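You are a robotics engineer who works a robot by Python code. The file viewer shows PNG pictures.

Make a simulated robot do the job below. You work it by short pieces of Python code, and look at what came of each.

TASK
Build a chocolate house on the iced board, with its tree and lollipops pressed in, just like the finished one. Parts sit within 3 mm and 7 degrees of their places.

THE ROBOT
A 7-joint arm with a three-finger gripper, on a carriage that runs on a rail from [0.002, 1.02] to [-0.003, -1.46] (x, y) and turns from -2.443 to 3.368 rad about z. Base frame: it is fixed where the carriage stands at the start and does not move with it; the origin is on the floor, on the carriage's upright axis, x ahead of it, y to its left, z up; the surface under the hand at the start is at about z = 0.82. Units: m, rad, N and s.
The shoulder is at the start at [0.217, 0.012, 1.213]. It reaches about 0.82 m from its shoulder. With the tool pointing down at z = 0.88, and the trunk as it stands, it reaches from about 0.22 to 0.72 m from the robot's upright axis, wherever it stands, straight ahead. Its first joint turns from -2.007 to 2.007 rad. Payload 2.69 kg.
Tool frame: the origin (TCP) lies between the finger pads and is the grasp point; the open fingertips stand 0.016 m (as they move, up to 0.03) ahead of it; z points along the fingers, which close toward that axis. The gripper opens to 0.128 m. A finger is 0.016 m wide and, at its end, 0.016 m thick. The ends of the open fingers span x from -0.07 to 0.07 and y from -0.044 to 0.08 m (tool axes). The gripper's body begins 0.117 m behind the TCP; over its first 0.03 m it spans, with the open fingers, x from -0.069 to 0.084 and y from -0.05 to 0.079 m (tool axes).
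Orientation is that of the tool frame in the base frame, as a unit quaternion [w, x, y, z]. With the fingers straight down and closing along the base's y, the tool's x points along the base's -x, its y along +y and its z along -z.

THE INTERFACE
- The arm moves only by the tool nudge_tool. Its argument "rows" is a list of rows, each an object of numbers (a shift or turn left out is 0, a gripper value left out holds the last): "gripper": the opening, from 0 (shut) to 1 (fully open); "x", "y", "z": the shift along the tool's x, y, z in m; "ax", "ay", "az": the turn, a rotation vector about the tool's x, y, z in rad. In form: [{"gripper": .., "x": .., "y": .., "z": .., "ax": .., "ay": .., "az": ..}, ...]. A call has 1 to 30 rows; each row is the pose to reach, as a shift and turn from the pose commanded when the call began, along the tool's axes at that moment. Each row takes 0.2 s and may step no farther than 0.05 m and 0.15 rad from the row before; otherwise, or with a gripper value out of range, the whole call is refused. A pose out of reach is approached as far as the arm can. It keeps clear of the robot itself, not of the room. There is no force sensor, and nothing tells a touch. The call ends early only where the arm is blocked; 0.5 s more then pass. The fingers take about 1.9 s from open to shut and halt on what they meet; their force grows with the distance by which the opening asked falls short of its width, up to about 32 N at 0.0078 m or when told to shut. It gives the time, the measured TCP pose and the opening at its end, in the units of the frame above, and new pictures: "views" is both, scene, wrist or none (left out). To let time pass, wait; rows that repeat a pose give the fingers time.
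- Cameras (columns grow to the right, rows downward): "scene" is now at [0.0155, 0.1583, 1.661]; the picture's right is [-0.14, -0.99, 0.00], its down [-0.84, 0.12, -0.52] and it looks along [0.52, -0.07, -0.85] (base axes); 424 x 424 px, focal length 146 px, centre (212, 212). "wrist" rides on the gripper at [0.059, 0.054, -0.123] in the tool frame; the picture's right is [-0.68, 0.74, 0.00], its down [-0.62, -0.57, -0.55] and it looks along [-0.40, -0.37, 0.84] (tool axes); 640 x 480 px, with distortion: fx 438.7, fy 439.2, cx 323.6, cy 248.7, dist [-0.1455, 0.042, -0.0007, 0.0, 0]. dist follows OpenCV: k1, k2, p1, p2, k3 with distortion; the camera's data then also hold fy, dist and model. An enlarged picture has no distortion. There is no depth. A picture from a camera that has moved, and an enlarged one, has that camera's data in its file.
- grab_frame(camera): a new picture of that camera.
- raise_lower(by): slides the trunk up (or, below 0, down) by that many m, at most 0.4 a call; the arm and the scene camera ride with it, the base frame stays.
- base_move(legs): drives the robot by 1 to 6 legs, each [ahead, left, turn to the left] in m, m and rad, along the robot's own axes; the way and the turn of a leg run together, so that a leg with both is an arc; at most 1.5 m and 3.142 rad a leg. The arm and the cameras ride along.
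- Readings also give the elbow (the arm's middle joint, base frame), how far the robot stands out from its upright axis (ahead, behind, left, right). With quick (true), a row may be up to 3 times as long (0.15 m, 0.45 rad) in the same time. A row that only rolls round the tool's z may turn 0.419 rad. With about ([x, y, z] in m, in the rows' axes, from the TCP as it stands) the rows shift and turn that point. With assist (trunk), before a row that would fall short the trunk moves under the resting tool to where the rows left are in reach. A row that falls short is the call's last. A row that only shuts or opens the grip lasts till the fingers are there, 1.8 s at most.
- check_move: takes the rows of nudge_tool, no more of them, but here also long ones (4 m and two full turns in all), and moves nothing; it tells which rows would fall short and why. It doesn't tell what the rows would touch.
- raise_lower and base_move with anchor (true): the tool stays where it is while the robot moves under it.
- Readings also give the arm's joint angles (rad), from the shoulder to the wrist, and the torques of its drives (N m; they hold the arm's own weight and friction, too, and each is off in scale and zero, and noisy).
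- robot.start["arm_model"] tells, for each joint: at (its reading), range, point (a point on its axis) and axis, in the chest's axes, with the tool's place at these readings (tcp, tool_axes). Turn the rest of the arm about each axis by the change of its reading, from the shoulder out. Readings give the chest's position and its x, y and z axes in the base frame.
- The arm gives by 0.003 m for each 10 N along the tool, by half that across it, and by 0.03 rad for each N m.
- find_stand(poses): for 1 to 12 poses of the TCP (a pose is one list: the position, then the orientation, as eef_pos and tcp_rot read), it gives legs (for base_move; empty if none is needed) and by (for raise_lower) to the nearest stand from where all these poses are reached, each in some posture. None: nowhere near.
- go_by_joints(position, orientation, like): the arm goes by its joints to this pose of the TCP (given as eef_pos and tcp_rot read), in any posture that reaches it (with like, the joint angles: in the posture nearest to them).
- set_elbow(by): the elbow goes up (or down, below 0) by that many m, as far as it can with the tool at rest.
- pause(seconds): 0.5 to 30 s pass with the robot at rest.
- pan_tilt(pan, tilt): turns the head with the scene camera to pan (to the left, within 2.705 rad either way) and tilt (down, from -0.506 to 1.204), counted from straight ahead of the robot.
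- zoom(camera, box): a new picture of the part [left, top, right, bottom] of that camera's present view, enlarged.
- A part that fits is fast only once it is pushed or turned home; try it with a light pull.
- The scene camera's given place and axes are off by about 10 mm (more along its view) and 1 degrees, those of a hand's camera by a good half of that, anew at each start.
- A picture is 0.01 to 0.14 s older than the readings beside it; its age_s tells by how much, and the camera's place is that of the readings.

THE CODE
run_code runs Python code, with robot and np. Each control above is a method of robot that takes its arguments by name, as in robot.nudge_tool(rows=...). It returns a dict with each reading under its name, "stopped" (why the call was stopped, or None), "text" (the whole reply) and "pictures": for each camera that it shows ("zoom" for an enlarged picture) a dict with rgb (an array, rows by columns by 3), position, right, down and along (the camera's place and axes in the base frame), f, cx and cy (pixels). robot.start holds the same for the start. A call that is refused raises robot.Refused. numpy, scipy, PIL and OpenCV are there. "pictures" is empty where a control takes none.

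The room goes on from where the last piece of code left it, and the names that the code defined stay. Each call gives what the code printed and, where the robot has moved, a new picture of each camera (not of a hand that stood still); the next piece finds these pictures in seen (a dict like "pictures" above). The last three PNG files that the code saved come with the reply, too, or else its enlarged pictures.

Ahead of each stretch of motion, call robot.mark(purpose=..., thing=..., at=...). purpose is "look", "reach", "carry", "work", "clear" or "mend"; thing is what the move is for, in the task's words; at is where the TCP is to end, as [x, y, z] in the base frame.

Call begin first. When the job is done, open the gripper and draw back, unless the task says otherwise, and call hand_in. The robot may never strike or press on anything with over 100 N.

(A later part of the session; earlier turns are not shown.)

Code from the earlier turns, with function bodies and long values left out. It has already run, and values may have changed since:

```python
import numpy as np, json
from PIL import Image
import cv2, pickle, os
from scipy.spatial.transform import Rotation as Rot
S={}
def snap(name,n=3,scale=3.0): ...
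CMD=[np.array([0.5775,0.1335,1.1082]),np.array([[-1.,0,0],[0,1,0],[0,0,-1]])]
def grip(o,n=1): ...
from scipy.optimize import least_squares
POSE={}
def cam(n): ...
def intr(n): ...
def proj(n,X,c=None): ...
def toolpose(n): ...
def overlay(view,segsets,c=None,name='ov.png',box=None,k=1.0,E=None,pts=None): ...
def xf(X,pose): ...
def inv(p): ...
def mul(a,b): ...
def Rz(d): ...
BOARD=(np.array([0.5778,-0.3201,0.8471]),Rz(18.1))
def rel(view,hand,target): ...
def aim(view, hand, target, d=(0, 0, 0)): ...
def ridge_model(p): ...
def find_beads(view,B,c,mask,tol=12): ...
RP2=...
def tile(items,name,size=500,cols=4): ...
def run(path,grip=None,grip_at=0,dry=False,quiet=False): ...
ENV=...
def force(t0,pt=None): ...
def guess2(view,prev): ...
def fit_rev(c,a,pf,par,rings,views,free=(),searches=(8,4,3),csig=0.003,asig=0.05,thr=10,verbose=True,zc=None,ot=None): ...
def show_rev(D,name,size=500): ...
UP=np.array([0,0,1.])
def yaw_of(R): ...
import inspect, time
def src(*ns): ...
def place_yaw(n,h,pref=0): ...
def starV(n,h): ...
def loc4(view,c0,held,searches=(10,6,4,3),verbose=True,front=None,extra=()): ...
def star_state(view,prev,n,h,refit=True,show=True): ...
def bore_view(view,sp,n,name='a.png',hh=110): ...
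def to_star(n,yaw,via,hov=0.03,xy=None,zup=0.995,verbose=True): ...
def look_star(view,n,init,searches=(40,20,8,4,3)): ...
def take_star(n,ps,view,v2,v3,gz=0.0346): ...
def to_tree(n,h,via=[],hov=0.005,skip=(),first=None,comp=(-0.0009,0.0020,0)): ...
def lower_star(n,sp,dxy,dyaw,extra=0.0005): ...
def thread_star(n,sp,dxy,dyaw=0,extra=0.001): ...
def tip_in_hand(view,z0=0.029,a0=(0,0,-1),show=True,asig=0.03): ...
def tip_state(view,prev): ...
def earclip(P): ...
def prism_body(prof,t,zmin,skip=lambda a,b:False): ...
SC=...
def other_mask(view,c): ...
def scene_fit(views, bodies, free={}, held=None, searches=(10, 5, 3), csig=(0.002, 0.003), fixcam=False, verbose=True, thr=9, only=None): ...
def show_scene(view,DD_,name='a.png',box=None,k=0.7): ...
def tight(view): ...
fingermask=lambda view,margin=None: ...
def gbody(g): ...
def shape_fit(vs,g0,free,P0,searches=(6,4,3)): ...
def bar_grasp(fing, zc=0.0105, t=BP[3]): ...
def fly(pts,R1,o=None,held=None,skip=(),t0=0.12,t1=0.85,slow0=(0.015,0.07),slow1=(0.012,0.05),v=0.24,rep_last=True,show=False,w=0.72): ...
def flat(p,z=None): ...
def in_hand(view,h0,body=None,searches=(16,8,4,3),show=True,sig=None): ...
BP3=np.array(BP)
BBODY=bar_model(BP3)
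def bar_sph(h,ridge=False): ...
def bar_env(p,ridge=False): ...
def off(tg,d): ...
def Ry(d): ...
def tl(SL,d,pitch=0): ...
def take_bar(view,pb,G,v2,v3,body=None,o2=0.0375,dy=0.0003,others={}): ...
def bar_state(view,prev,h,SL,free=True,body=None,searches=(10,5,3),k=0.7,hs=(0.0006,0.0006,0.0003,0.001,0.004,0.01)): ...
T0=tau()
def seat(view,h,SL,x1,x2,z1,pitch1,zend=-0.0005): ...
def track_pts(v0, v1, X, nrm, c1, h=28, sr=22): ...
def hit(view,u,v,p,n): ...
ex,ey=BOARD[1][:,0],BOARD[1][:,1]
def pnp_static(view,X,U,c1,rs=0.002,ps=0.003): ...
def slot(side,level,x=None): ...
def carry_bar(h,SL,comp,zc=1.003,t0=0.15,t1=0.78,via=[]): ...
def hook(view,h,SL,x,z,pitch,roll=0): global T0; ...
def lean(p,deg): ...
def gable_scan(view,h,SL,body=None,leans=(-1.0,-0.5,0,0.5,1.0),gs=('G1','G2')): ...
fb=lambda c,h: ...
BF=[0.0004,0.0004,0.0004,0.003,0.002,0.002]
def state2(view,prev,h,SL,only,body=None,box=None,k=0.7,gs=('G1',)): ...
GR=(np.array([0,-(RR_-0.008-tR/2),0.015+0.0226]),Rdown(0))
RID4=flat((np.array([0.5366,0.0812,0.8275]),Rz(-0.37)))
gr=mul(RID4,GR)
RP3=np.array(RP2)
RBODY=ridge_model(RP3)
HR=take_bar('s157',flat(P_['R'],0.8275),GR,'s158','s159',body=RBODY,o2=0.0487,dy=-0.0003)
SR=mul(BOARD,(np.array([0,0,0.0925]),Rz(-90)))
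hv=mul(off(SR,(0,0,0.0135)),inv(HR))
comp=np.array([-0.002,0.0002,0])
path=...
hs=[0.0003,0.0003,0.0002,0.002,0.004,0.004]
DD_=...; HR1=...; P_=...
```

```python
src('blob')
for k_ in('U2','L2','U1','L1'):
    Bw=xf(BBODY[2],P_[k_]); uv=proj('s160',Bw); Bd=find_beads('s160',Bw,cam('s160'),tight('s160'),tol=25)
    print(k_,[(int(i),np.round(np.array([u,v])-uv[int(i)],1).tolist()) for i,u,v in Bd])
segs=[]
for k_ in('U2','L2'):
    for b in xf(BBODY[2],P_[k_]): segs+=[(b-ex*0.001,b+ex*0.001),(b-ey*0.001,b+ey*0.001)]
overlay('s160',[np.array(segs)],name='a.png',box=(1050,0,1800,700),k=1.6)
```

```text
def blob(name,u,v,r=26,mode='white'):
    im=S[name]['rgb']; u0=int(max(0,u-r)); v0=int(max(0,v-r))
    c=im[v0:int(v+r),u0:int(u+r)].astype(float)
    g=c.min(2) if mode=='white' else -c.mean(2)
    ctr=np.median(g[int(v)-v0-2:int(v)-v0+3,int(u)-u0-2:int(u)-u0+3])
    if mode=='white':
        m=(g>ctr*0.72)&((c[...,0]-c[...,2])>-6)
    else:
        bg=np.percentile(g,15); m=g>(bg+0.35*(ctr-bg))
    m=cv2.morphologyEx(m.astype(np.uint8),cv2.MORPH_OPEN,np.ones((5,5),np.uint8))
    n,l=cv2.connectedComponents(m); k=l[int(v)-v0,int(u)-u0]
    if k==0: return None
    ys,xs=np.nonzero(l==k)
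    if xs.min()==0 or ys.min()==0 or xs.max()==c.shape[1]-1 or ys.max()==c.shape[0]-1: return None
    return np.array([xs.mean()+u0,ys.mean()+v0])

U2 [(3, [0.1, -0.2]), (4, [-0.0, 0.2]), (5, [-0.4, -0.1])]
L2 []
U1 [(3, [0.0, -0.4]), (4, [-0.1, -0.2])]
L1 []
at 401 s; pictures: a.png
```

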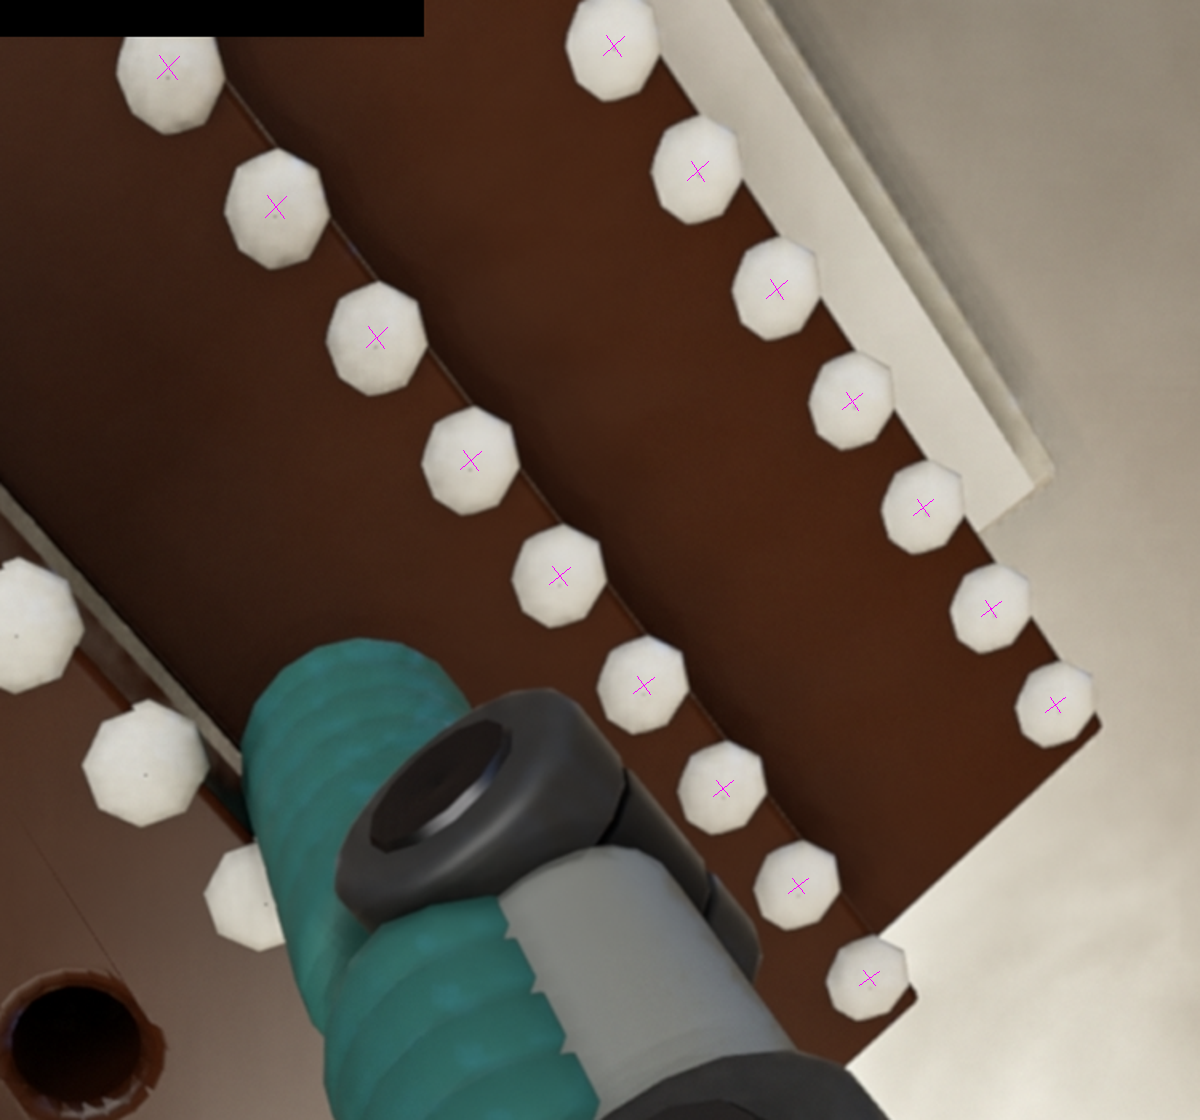

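```python
def find_beads(view,B,c,mask,tol=12):
    out=[]; uv=proj(view,B,c); H,W=mask.shape; f=intr(view)[0]
    for i,(u,v) in enumerate(uv):
        d=(B[i]-c[0])@c[1][:,2]
        if d<0.05: continue
        r=f*0.0040/d*np.linalg.norm(B[i]-c[0])/d; w=int(r*1.35+8)
        if not(w+2<u<W-w-2 and w+2<v<H-w-2): continue
        if mask[int(v-r*0.7):int(v+r*0.7),int(u-r*0.7):int(u+r*0.7)].any(): continue
        px=S[view]['rgb'][int(v),int(u)].astype(int)
        if px.min()<100 or px.max()-px.min()>45: continue
        im=S[view]['rgb'][int(v)-w:int(v)+w+1,int(u)-w:int(u)+w+1].astype(float); g=im.min(2); ctr=np.median(g[w-3:w+4,w-3:w+4]); bg=np.percentile(g,20)
        m=cv2.morphologyEx(((g>0.5*(ctr+bg))&((im[...,0]-im[...,2])>-6)).astype(np.uint8),cv2.MORPH_OPEN,np.ones((5,5),np.uint8)); n,l=cv2.connectedComponents(m)
        if l[w,w]==0: continue
        ys,xs=np.nonzero(l==l[w,w])
        if xs.min()==0 or ys.min()==0 or xs.max()==2*w or ys.max()==2*w: continue
        b=np.array([xs.mean()+int(u)-w,ys.mean()+int(v)-w]); ar=len(xs)/(np.pi*r*r)
        if np.hypot(b[0]-u,b[1]-v)<tol and 0.55<ar<1.35: out.append((i,*b))
    return np.array(out).reshape(-1,3)
for v in('s156','s160'):
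    for k_ in('U2','U1','L2'):
        Bd=find_beads(v,xf(BBODY[2],SC[k_][1]),cam(v),tight(v),tol=12)
        if len(Bd)<4: print(v,k_,'beads',len(Bd)); continue
        p0=SC[k_][1]; i=Bd[:,0].astype(int); ctr=BBODY[2].mean(0)
        g=lambda x:mul(p0,(x[:3]+ctr-Rot.from_rotvec([0,x[3],x[4]]).as_matrix()@ctr,Rot.from_rotvec([0,x[3],x[4]]).as_matrix()))
        s=least_squares(lambda x:(proj(v,xf(BBODY[2][i],g(x)))-Bd[:,1:]).ravel(),np.zeros(5),x_scale=1e-3,loss='soft_l1',f_scale=0.5); sd=0.4*np.sqrt(np.diag(np.linalg.inv(s.jac.T@s.jac)))
        p=mul(inv(BOARD),g(s.x)); print(v,k_,'beads',i.tolist(),'res',np.abs(s.fun).mean().round(2),np.round(p[0]*1e3,2),Rot.from_matrix(p[1]).as_euler('ZYX',degrees=True).round(2),'sd z',round(sd[2]*1e3,2),'pitch',round(np.degrees(sd[3]),2))
```

```text
s156 U2 beads [0, 1, 3, 4, 5, 6, 8, 9] res 0.23 [16.38 -0.05 71.87] [-90.08  -0.     0.12] sd z 0.12 pitch 0.14
s156 U1 beads [3, 4, 5, 6, 7, 8] res 0.02 [-16.69   0.02  72.37] [90.05 -0.17 -0.19] sd z 0.39 pitch 0.38
s156 L2 beads 1
s160 U2 beads 3
s160 U1 beads 2
s160 L2 beads 0
at 401 s; pictures: none, as the robot has not moved
```

```python
SC['U2'][1]=mul(BOARD,(np.array([0.01638,-0.00005,0.0721]),Rz(-90.06)))
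v='s160'; Bw=xf(BBODY[2],SC['U2'][1]); c=cam(v)
for i,(u,w_) in enumerate(proj(v,Bw)):
    if 0<u<2160 and 0<w_<1620: print(i,int(u),int(w_),S[v]['rgb'][int(w_),int(u)],tight(v)[int(w_),int(u)],end=' | ')
print(); print(find_beads(v,Bw,c,tight(v),tol=25))
```

```text
2 1159 41 [201 196 185] 0 | 3 1226 128 [200 194 183] 0 | 4 1288 209 [204 201 191] 0 | 5 1346 285 [214 210 200] 0 | 6 1401 357 [214 210 201] 0 | 7 1454 425 [217 213 203] 0 | 8 1503 489 [215 211 200] 0 | 9 1550 550 [208 205 195] 0 | 10 1594 608 [212 208 200] 1 | 
[[   3.     1222.2948  130.0057]
 [   4.     1284.8192  211.1464]
 [   5.     1343.5198  287.4269]
 [   6.     1398.8947  359.4529]]
at 401 s; pictures: none, as the robot has not moved
```

```python
s_=inspect.getsource(find_beads).replace('0.55<ar','0.35<ar'); exec(s_)
BF2=[0.0003,0.0003,0.0002,0.002,0.001,0.001]
P_,HR1,DD_=scene_fit({'s160':cam('s160')},SC,free={'L1':BF2,'L2':BF2,'U1':BF2,'U2':BF2},held=[RBODY,HR,hs],searches=(7,4,3),csig=(0.002,0.0008)); show_scene('s160',DD_,k=0.7)
rel('s160',HR1,SR)
Bd=find_beads('s160',xf(BBODY[2],P_['U2']),cam('s160'),tight('s160'),tol=12); print(Bd[:,0],np.round(proj('s160',xf(BBODY[2][Bd[:,0].astype(int)],P_['U2']))-Bd[:,1:],1).tolist())
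```

```text
fit n 336 med 0.2 inl 0.96 {'outline': 153, 'W1': 0, 'W2': 0, 'G1': 0, 'G2': 0, 'L1': 9, 'L2': 14, 'U1': 11, 'U2': 38, 'held': 87} beads 12
  s160 -cmd [ 2.14 -1.42  1.22] -readings [ 1.   -1.04  0.67] deg [-0.16  0.2   0.35] sd [0.12 0.11 0.09]
  L1 board [-43.89   0.54  52.4 ] [89.81 -0.2   0.62] moved [0.1  0.18 0.05] [ 0. -0.  0.] sd [0.09 0.15 0.19]
  L2 board [43.07 -0.17 51.64] [-89.88  -0.24   0.06] moved [ 0.11 -0.26  0.01] [ 0.01 -0.   -0.01] sd [0.15 0.09 0.19]
  U1 board [-17.3    0.1   72.47] [90.14 -0.15 -0.2 ] moved [0.06 0.62 0.07] [-0.01  0.01 -0.02] sd [0.13 0.14 0.18]
  U2 board [15.77  0.24 72.26] [-90.01   0.     0.06] moved [-0.29 -0.61  0.16] [0.06 0.   0.05] sd [0.13 0.11 0.2 ]
  held in tool [-0.32  8.92 38.58] moved [-0.02  0.01  0.17] [-0.13  0.09 -0.04] sd [0.02 0.04 0.07] [0.09 0.08 0.04]
part vs target mm [ 1.18 -0.39 14.85] deg xyz [-0.37  0.    0.31]
[3. 4. 5.] [[-2.6, 0.4], [-2.7, 0.3], [-2.6, 0.3]]
at 401 s; pictures: a.png
```

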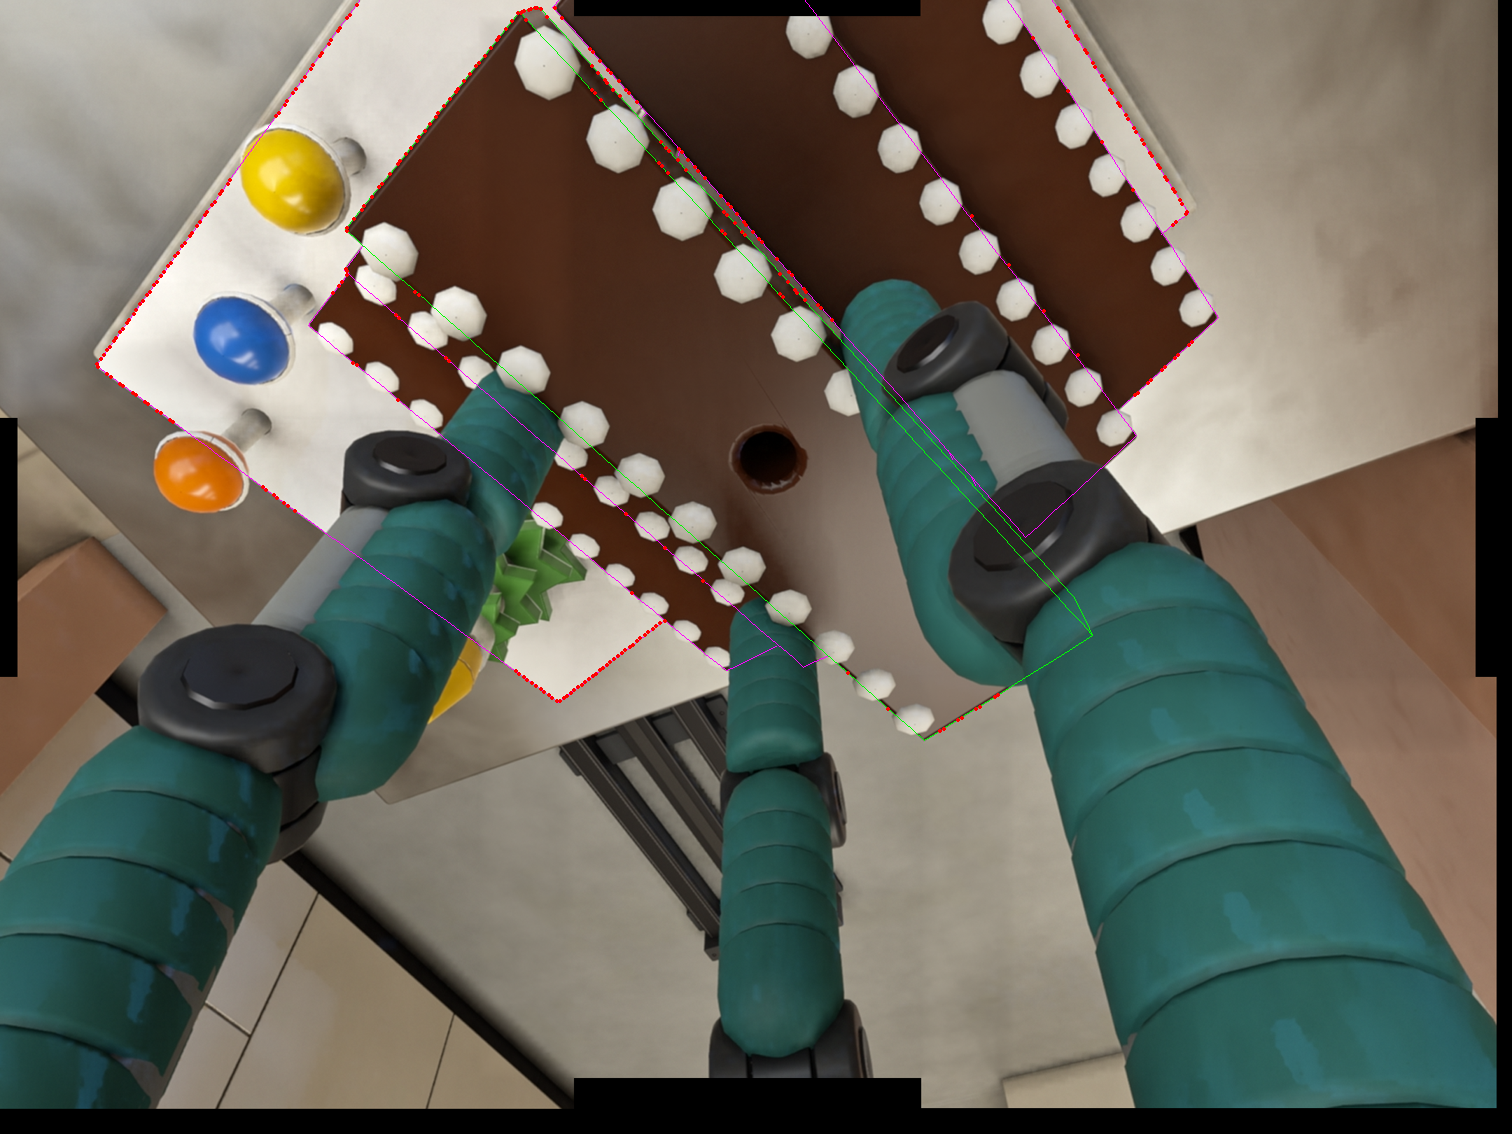

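```python
for k_ in('L1','L2','U1','U2'): SC[k_][1]=P_[k_]
SRa=off(SR,(0,-0.0004,0))
hook('s160',HR1,SRa,0.0001,0.0030,-1.4); snap('s161')
def state3(view,prev,h):
    P_,h1,DD_=scene_fit({view:guess2(view,prev)},SC,held=[RBODY,h,hs],searches=(14,8,4,3),csig=(0.002,0.0008),only=('outline','L1','L2','U1','U2','held')); show_scene(view,DD_,k=0.7); rel(view,h1,SRa); return h1
HR2=state3('s161','s160',HR1)
```

```text
run t 402.7 eef [ 0.5679 -0.3199  0.9795] eef-cmd mm [ 1.5  1.  -0.1] rot deg [-0.08  0.02  0.19] open 0.0555 stopped None
   q [0.827, -0.56, 0.581, 1.461, -0.377, 1.269, 0.654] tau [0.35, -0.12, -13.36, -5.4, -0.01, -0.15, 0.01] base [0.0011, -0.0914, 0.006] chest [-0.0005, -0.0918, 1.1126]
[-0.2  0.2  1. ]
fit n 306 med 0.28 inl 0.93 {'outline': 147, 'L1': 9, 'L2': 13, 'U1': 19, 'U2': 8, 'held': 70} beads 20
  s161 -cmd [ 1.73 -0.7   0.69] -readings [ 0.64 -1.88 -0.11] deg [-0.15  0.1   0.27] sd [0.06 0.05 0.04]
  held in tool [-0.32  9.01 38.57] moved [0.   0.09 0.  ] [0.04 0.01 0.03] sd [0.02 0.05 0.09] [0.1  0.1  0.05]
part vs target mm [-0.68  0.    2.49] deg xyz [ 0.15 -1.41 -0.04]
at 403 s; pictures: scene, wrist, a.png
```

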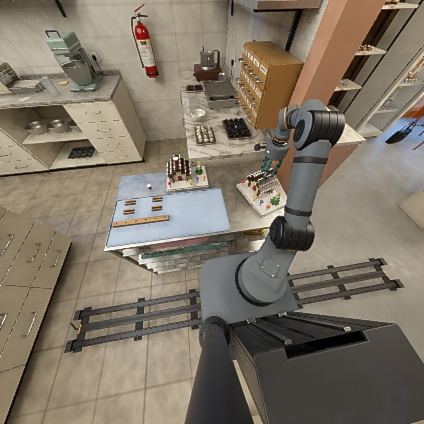

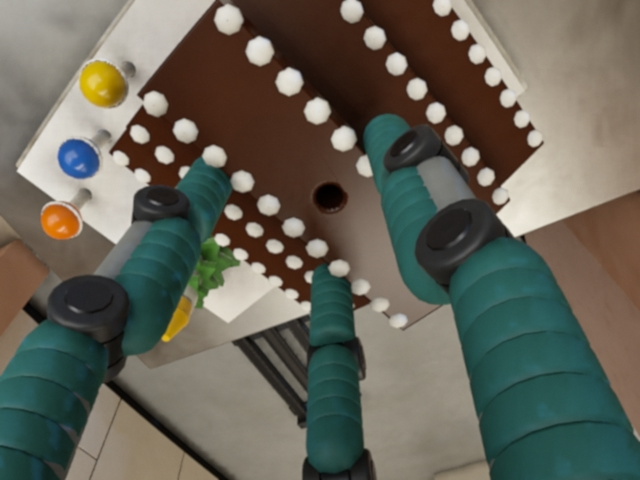

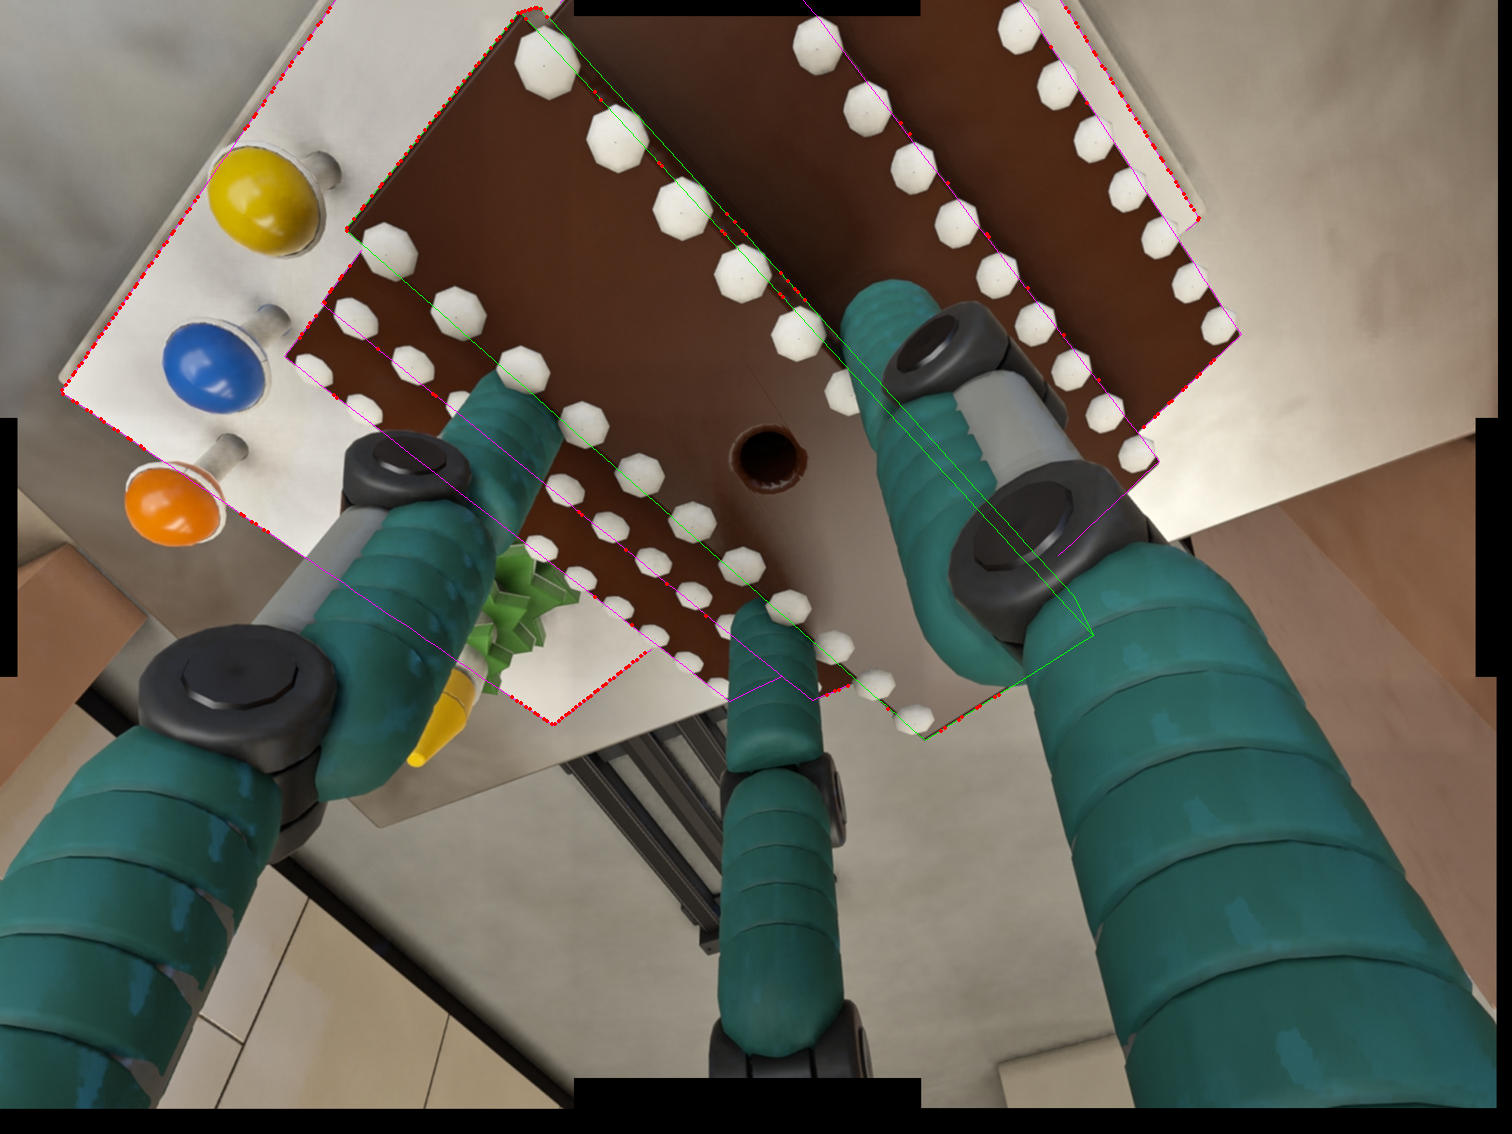

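```python
cs=[aim('s161',HR2,tl(SRa,(x,0,z),pt)) for x,z,pt in((0.0004,0.0029,-1.4),(0.0006,0.0022,-1.1),(0.0005,0.0010,-0.5),(0.0004,-0.0002,0))]
run(cs+[cs[-1]]); print(force(T0)); snap('s162')
HR3=state3('s162','s161',HR1)
```

```text
run t 403.8 eef [ 0.5689 -0.3223  0.9782] eef-cmd mm [1.8 0.5 1.3] rot deg [ 0.02 -0.02  0.31] open 0.0555 stopped None
   q [0.826, -0.541, 0.602, 1.429, -0.365, 1.3, 0.614] tau [0.23, 0.14, -13.04, -5.05, -0.09, 0.05, 0.0] base [0.0011, -0.0914, 0.006] chest [-0.0005, -0.092, 1.1126]
[0.7 0.2 1.4]
fit n 312 med 0.17 inl 0.93 {'outline': 148, 'L1': 6, 'L2': 14, 'U1': 19, 'U2': 15, 'held': 68} beads 21
  s162 -cmd [ 1.23 -0.49  1.59] -readings [ 0.33 -0.87 -0.36] deg [-0.19  0.03  0.33] sd [0.06 0.05 0.04]
  held in tool [-0.32  8.98 38.58] moved [ 0.    0.06 -0.01] [ 0.03 -0.    0.02] sd [0.02 0.05 0.08] [0.1  0.09 0.04]
part vs target mm [ 0.08 -0.41  0.7 ] deg xyz [ 0.03 -0.07  0.04]
at 404 s; pictures: scene, wrist, a.png
```

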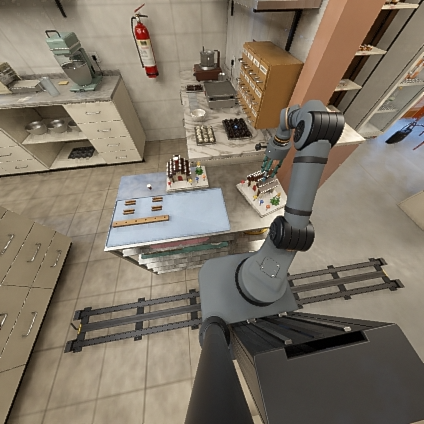

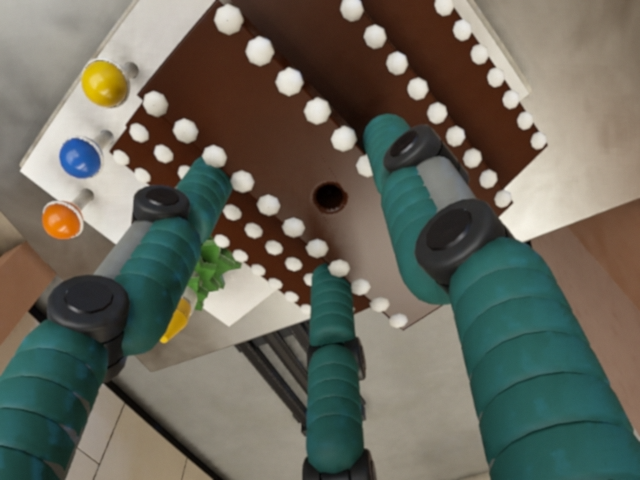

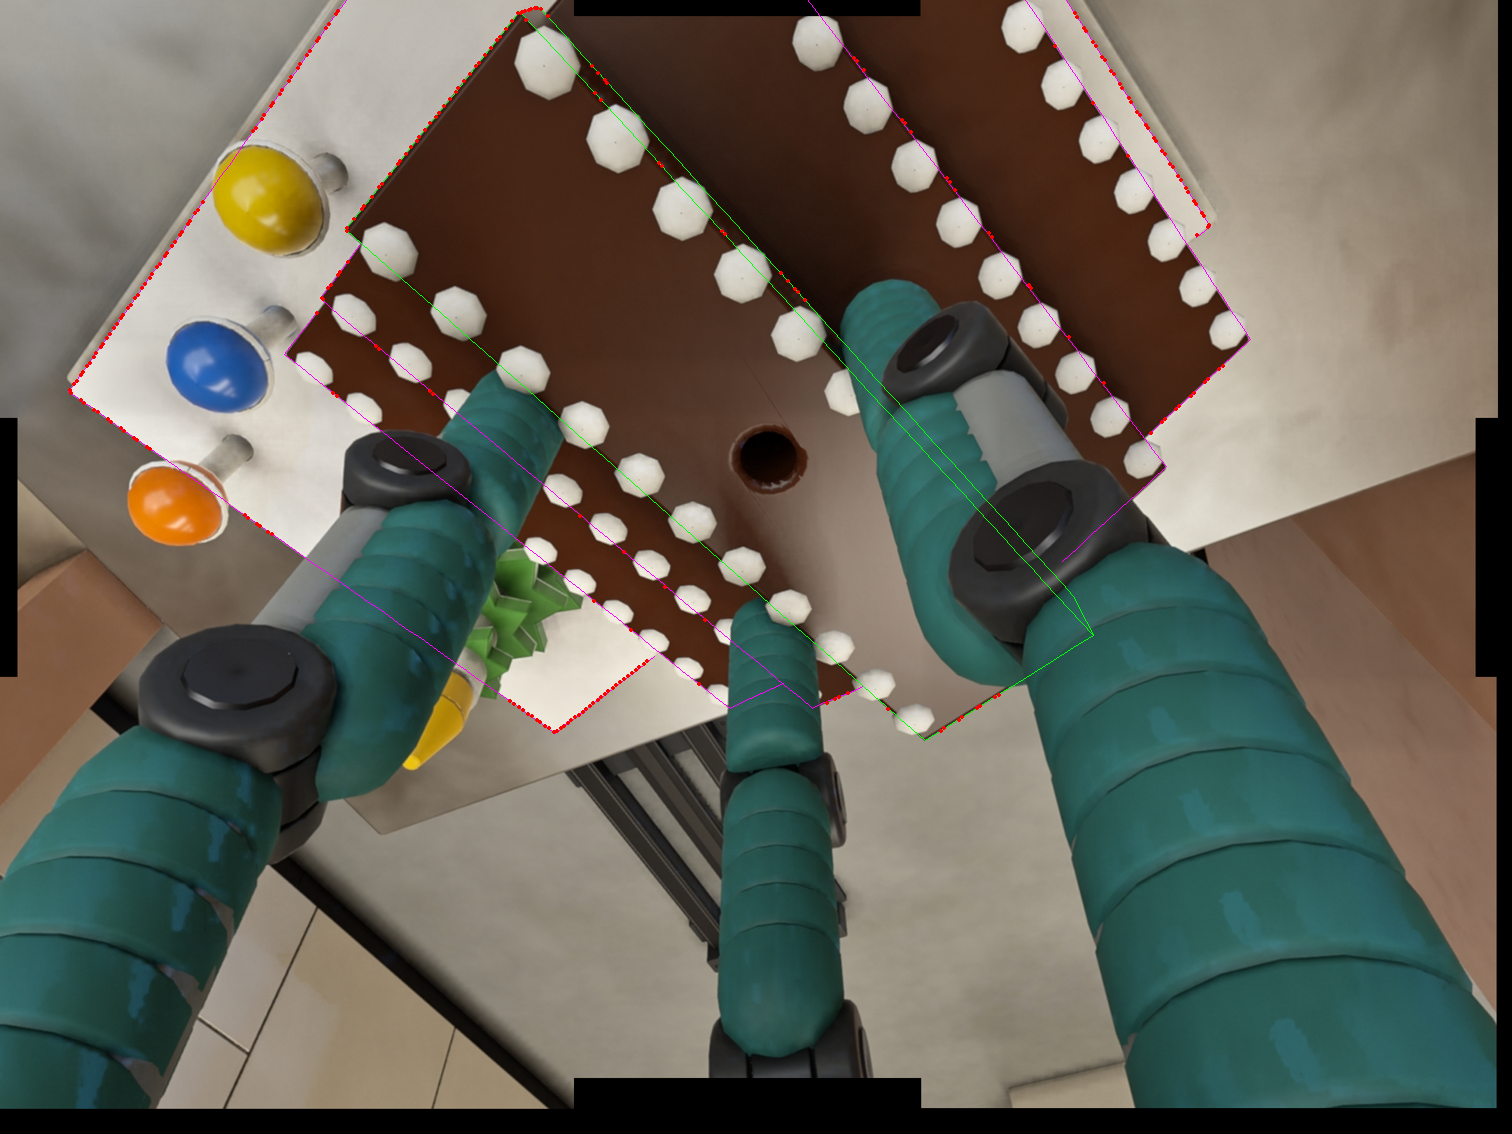

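```python
robot.mark(purpose='clear',thing='ridge bar',at=[float(CMD[0][0]),float(CMD[0][1]),1.02])
pw=mul(toolpose('s162'),HR3); grip(0.066); snap('s163')
SC['R']=[RBODY,pw]
P_,_,DD_=scene_fit({'s163':guess2('s163','s162')},SC,free={'R':[0.001,0.001,0.001,0.005,0.01,0.01]},searches=(12,6,3),only=('outline','L1','L2','U1','U2','R'),csig=(0.002,0.0008)); show_scene('s163',DD_,k=0.6)
SC['R'][1]=P_['R']; ENV['Rr']=bar_env(P_['R'],True)
CHM=np.array([0.696,0.368,0.843]); items=[]
for v in S:
    if 'cmd' not in S[v]: continue
    c=cam(v); d=(CHM-c[0])@c[1][:,2]
    if d<0.05: continue
    uv=proj(v,CHM[None])[0]
    if 80<uv[0]<2080 and 80<uv[1]<1540 and np.linalg.norm(CHM-c[0])<0.42:
        u,w=int(uv[0]),int(uv[1]); im=S[v]['rgb'][w-40:w+40,u-40:u+40].astype(int); red=((im[...,0]>1.8*im[...,1])&(im[...,0]>70)).mean()
        if red>0.08: items.append((v,u,w,130)); print(v,np.round(c[0],3),round(np.linalg.norm(CHM-c[0]),3),round(red,2))
tile(items[:12],'b.png',size=400,cols=4)
```

```text
grip t 404.6 eef [ 0.5679 -0.3222  0.9788] eef-cmd mm [0.8 0.6 1.9] rot deg [ 0.02 -0.02  0.31] open 0.0664 stopped None
   q [0.826, -0.543, 0.602, 1.433, -0.365, 1.297, 0.616] tau [0.46, 0.07, -12.94, -5.58, 0.03, -0.04, -0.02] base [0.0011, -0.0914, 0.006] chest [-0.0005, -0.0919, 1.1126]
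fit n 303 med 0.23 inl 0.94 {'outline': 142, 'L1': 3, 'L2': 7, 'U1': 18, 'U2': 8, 'R': 81} beads 22
  s163 -cmd [ 1.29 -0.55  0.61] -readings [ 0.61 -1.68 -0.59] deg [-0.1   0.12  0.32] sd [0.06 0.05 0.05]
  R board [-0.69 -0.03 93.2 ] [-89.97  -0.03   0.06] moved [-0.04  0.13 -0.  ] [ 0.03  0.04 -0.01] sd [0.04 0.08 0.1 ]
s1 [0.528 0.389 1.224] 0.417 0.16
s2 [0.441 0.347 1.091] 0.356 0.16
s5 [0.46  0.303 1.12 ] 0.369 0.44
s10 [0.464 0.506 1.102] 0.374 0.49
s11 [0.463 0.503 1.004] 0.313 0.8
s60 [0.457 0.547 1.063] 0.371 0.62
s83 [0.409 0.528 1.072] 0.401 0.59
s84 [0.405 0.525 1.018] 0.374 0.64
s85 [0.406 0.526 1.018] 0.374 0.16
s92 [0.354 0.268 1.014] 0.395 0.89
s113 [0.357 0.424 1.011] 0.382 0.86
at 405 s; pictures: scene, wrist, a.png, b.png
```

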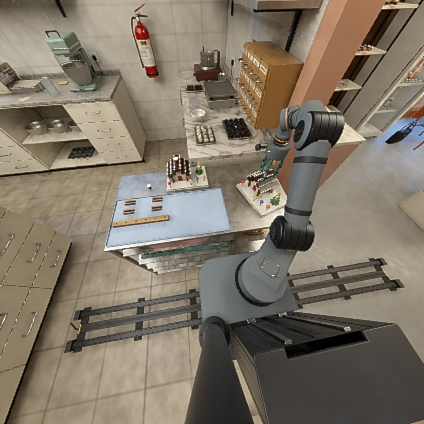

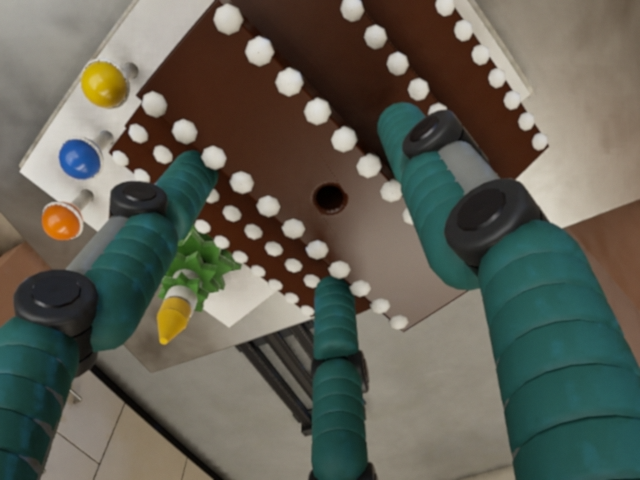

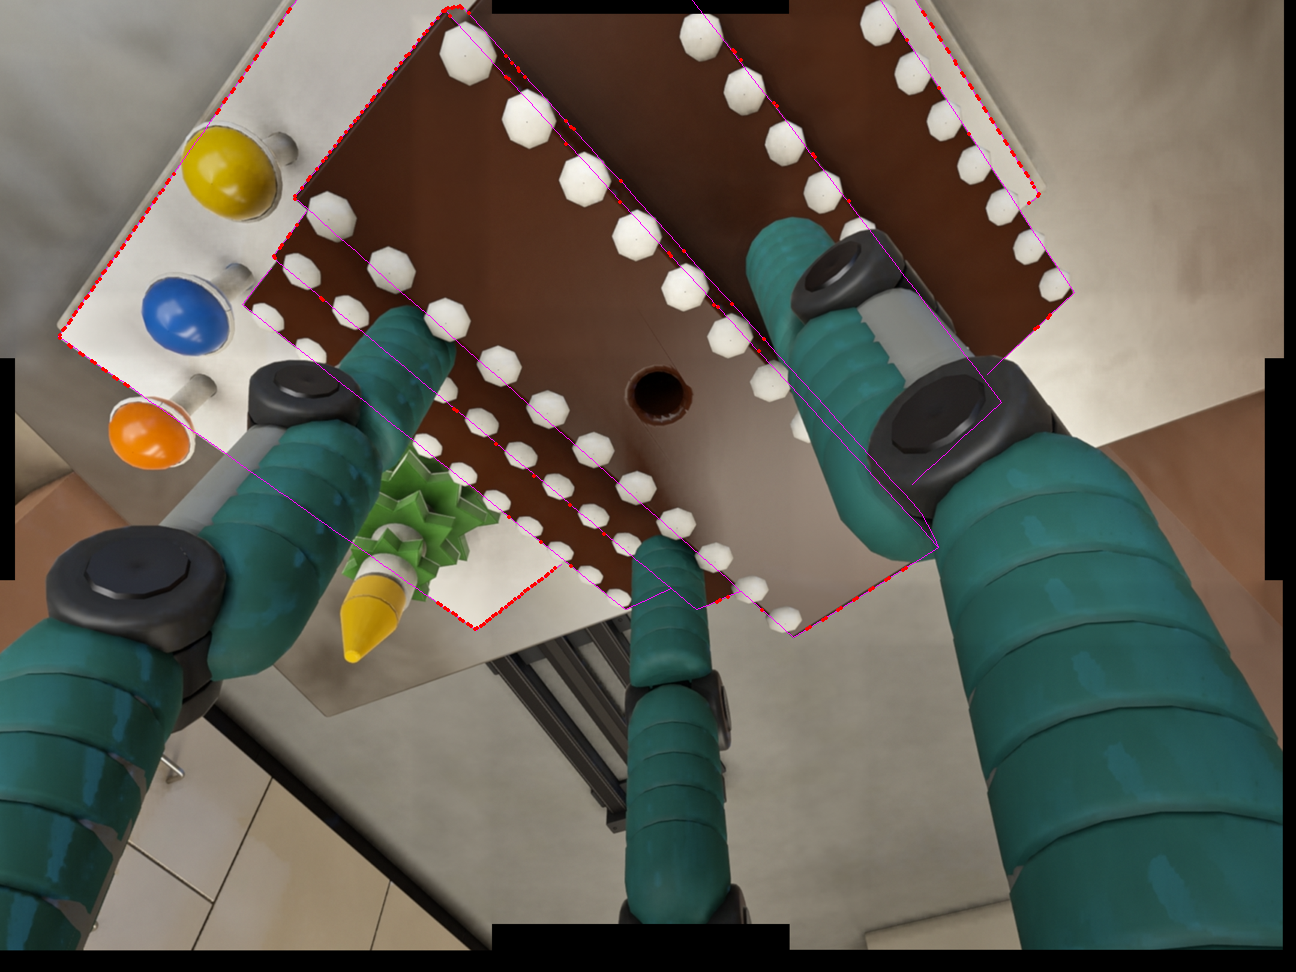

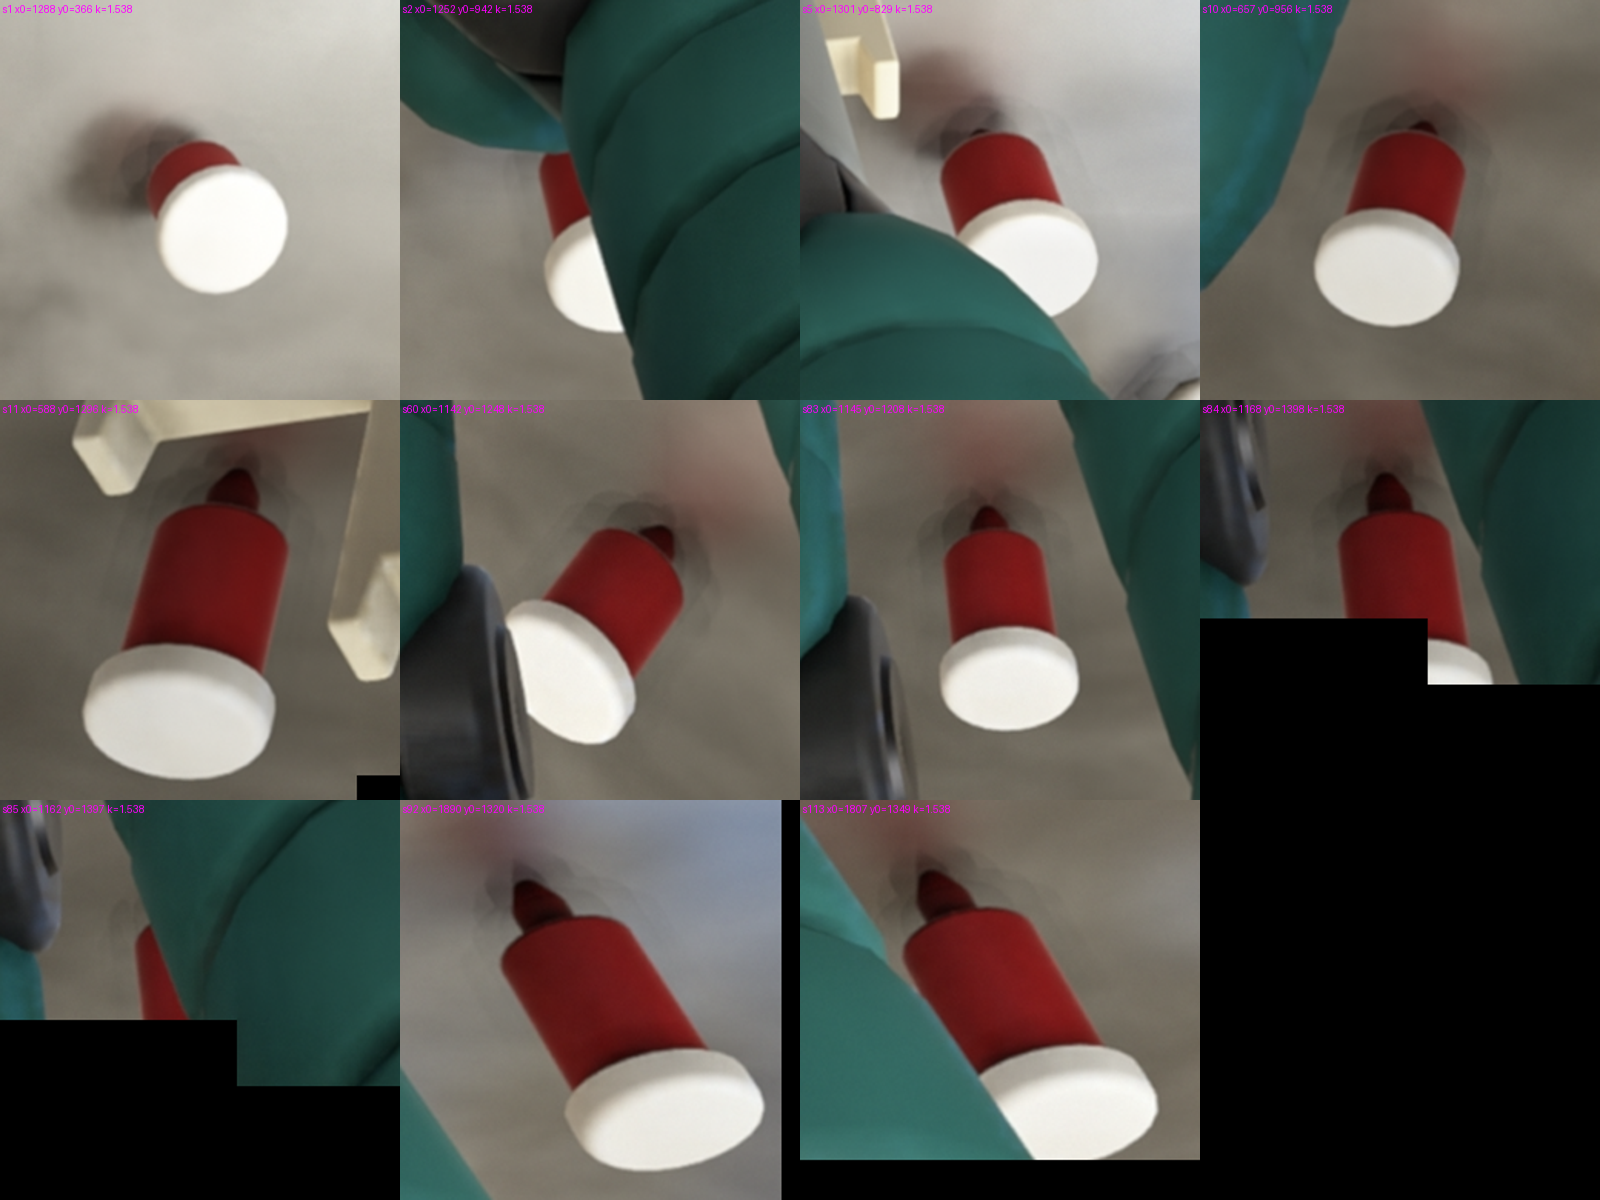

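```python
ch_pf=lambda p:[(0,p[0]),(p[1],p[2]),(p[3],p[2]),(p[3],p[4]),(p[5],p[4]),(p[5],p[6]),(p[7],p[6])]
CP=np.array([1.5,5,3.5,12,8,32,10.5,36])*1e-3; c0=np.array([0.696,0.368,0.823]); vs=['s10','s11','s60','s83','s92','s113']
def shifted(v,c,p):
    # per view: shift the camera so that the chimney is matched on its own
    c1,a,_,_=fit_rev(c,UP,ch_pf,p,(3,5,6),{v:(cam(v),tight(v))},searches=(20,10,5),csig=0.002,asig=0.0005,verbose=False); cm=cam(v); return (cm[0]+c-c1,cm[1]),c1
for it in range(3):
    cams={}; cs=[]
    for v in vs: cams[v],c1=shifted(v,c0,CP); cs.append(c1)
    c0n,a,CP,D=fit_rev(c0,UP,ch_pf,CP,(0,3,5,6),{v:(cams[v],tight(v)) for v in vs},free=range(8),searches=(8,4,3),csig=0.0005,asig=0.0005); print(np.round(np.array(cs)*1e3,1).tolist())
    c0=np.r_[np.mean(cs,0)[:2],0.823]
show_rev(D[:3],'a.png',450); show_rev(D[3:],'b.png',450)
z=robot.zoom(camera='scene',box=[130,165,190,225])['pictures']['zoom']; Image.fromarray(z['rgb']).save('c.png')
```

```text
n 650 med 0.49 c [696.29 367.76 823.06] a [-0.0113  0.0069  0.9999] sd [0.08 0.04 0.46 0.11 0.02] par [-0.18  5.07  3.3  12.3   8.19 32.22 10.66 35.73]
[[673.5, 382.1, 848.3], [672.6, 382.4, 839.2], [677.9, 383.9, 840.6], [669.6, 382.2, 843.7], [661.7, 357.4, 840.7], [667.5, 372.7, 836.8]]
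n 106 med 0.32 c [671.13 376.72 822.92] a [ 0. -0.  1.] sd [0.25 0.05 0.49 0.02 0.02] par [-0.18  5.07  3.3  11.87  8.23 31.19 10.36 35.64]
[[670.8, 375.7, 824.5], [656.5, 388.1, 833.1], [670.9, 374.3, 824.3], [670.5, 378.9, 823.7], [670.6, 380.1, 825.6], [670.2, 375.9, 822.4]]
n 110 med 0.36 c [668.28 378.84 822.97] a [-0.  0.  1.] sd [0.21 0.05 0.46 0.02 0.02] par [-0.18  5.07  3.3  11.96  8.26 30.64 10.34 35.65]
[[667.7, 378.2, 829.8], [656.7, 388.3, 833.3], [672.7, 379.8, 823.7], [672.1, 378.4, 823.2], [667.8, 378.9, 821.5], [668.0, 375.6, 823.6]]
at 405 s; pictures: a.png, b.png, c.png
```

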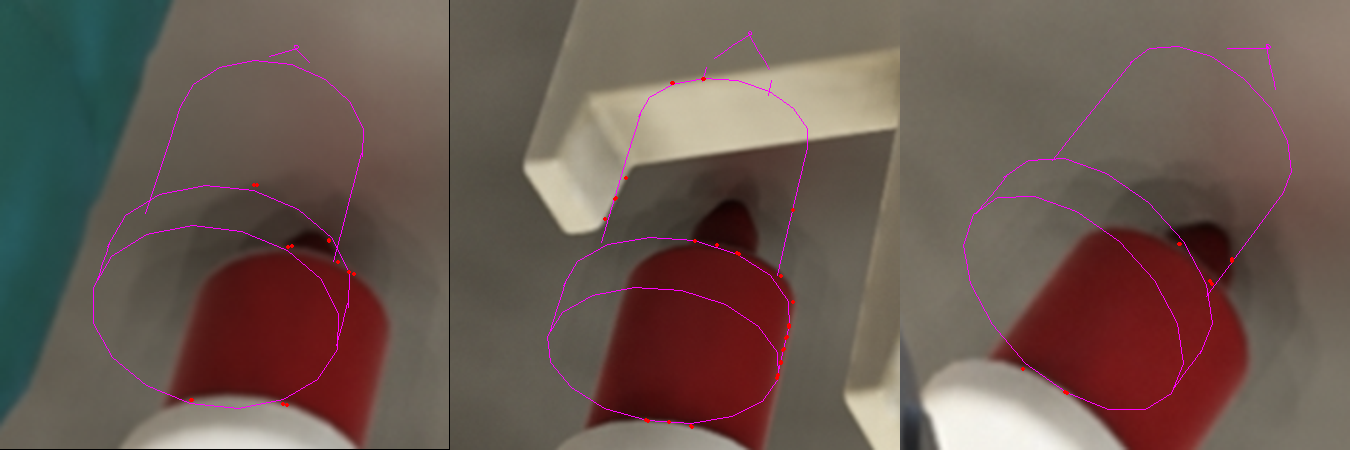

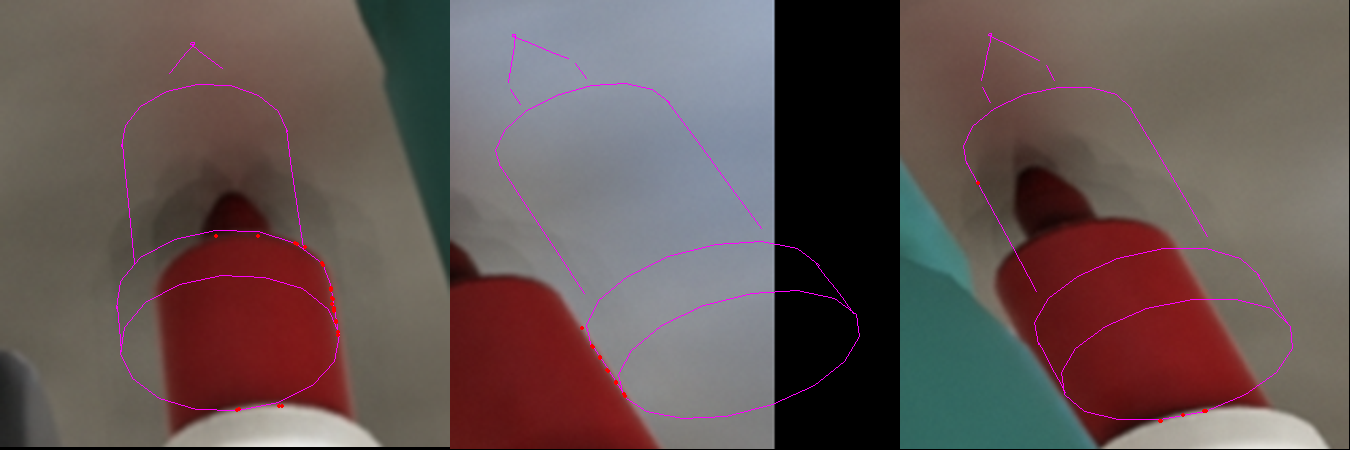

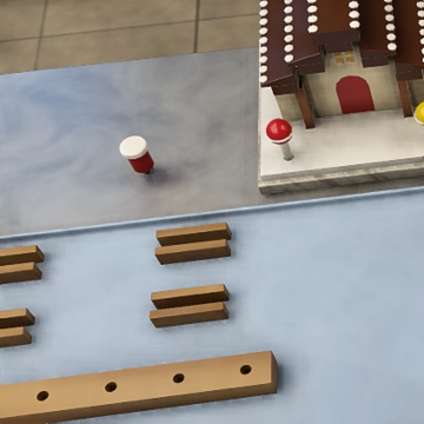

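```python
CP=np.array([1.2,5,3.3,12.2,8.15,32.1,10.6,35.8])*1e-3; c0=np.array([0.696,0.368,0.8232])
def shifted(v,c,p):
    c1,a,_,_=fit_rev(c,UP,ch_pf,p,(3,5,6),{v:(cam(v),tight(v))},searches=(12,8,5),csig=0.002,asig=0.0005,verbose=False,zc=0.8232); cm=cam(v); return (cm[0]+c-c1,cm[1]),c1
for it in range(2):
    cams={}; cs=[]
    for v in vs: cams[v],c1=shifted(v,c0,CP); cs.append(c1)
    c0n,a,CP,D=fit_rev(c0,UP,ch_pf,CP,(0,3,5,6),{v:(cams[v],tight(v)) for v in vs},free=range(8),searches=(5,4,3),csig=0.0005,asig=0.0005,zc=0.8232); print(np.round(np.array(cs)*1e3,1).tolist())
    c0=np.r_[np.median(cs,0)[:2],0.8232]
show_rev(D[:3],'a.png',500); show_rev(D[3:],'b.png',500); print(c0)
```

```text
n 431 med 0.74 c [696.71 367.55 823.2 ] a [ 0.0102 -0.006   0.9999] sd [0.15 0.09 0.17 0.22 0.02] par [ 1.43  5.8   4.24 11.55  8.92 31.98 11.68 35.81]
[[695.9, 368.7, 823.3], [696.1, 367.6, 823.2], [695.7, 370.5, 823.2], [694.0, 368.6, 823.3], [698.1, 369.2, 823.2], [696.4, 368.7, 823.2]]
n 674 med 0.44 c [696.39 368.34 822.58] a [-0.0081  0.0048  1.    ] sd [0.07 0.04 0.13 0.11 0.02] par [ 2.07  3.61  3.74 10.71  9.15 32.79 11.91 36.67]
[[697.2, 368.1, 823.4], [697.0, 368.4, 823.6], [696.7, 369.6, 823.3], [696.8, 367.2, 823.3], [698.8, 368.4, 823.5], [697.1, 367.8, 823.3]]
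[0.6971 0.3683 0.8232]
at 405 s; pictures: a.png, b.png
```

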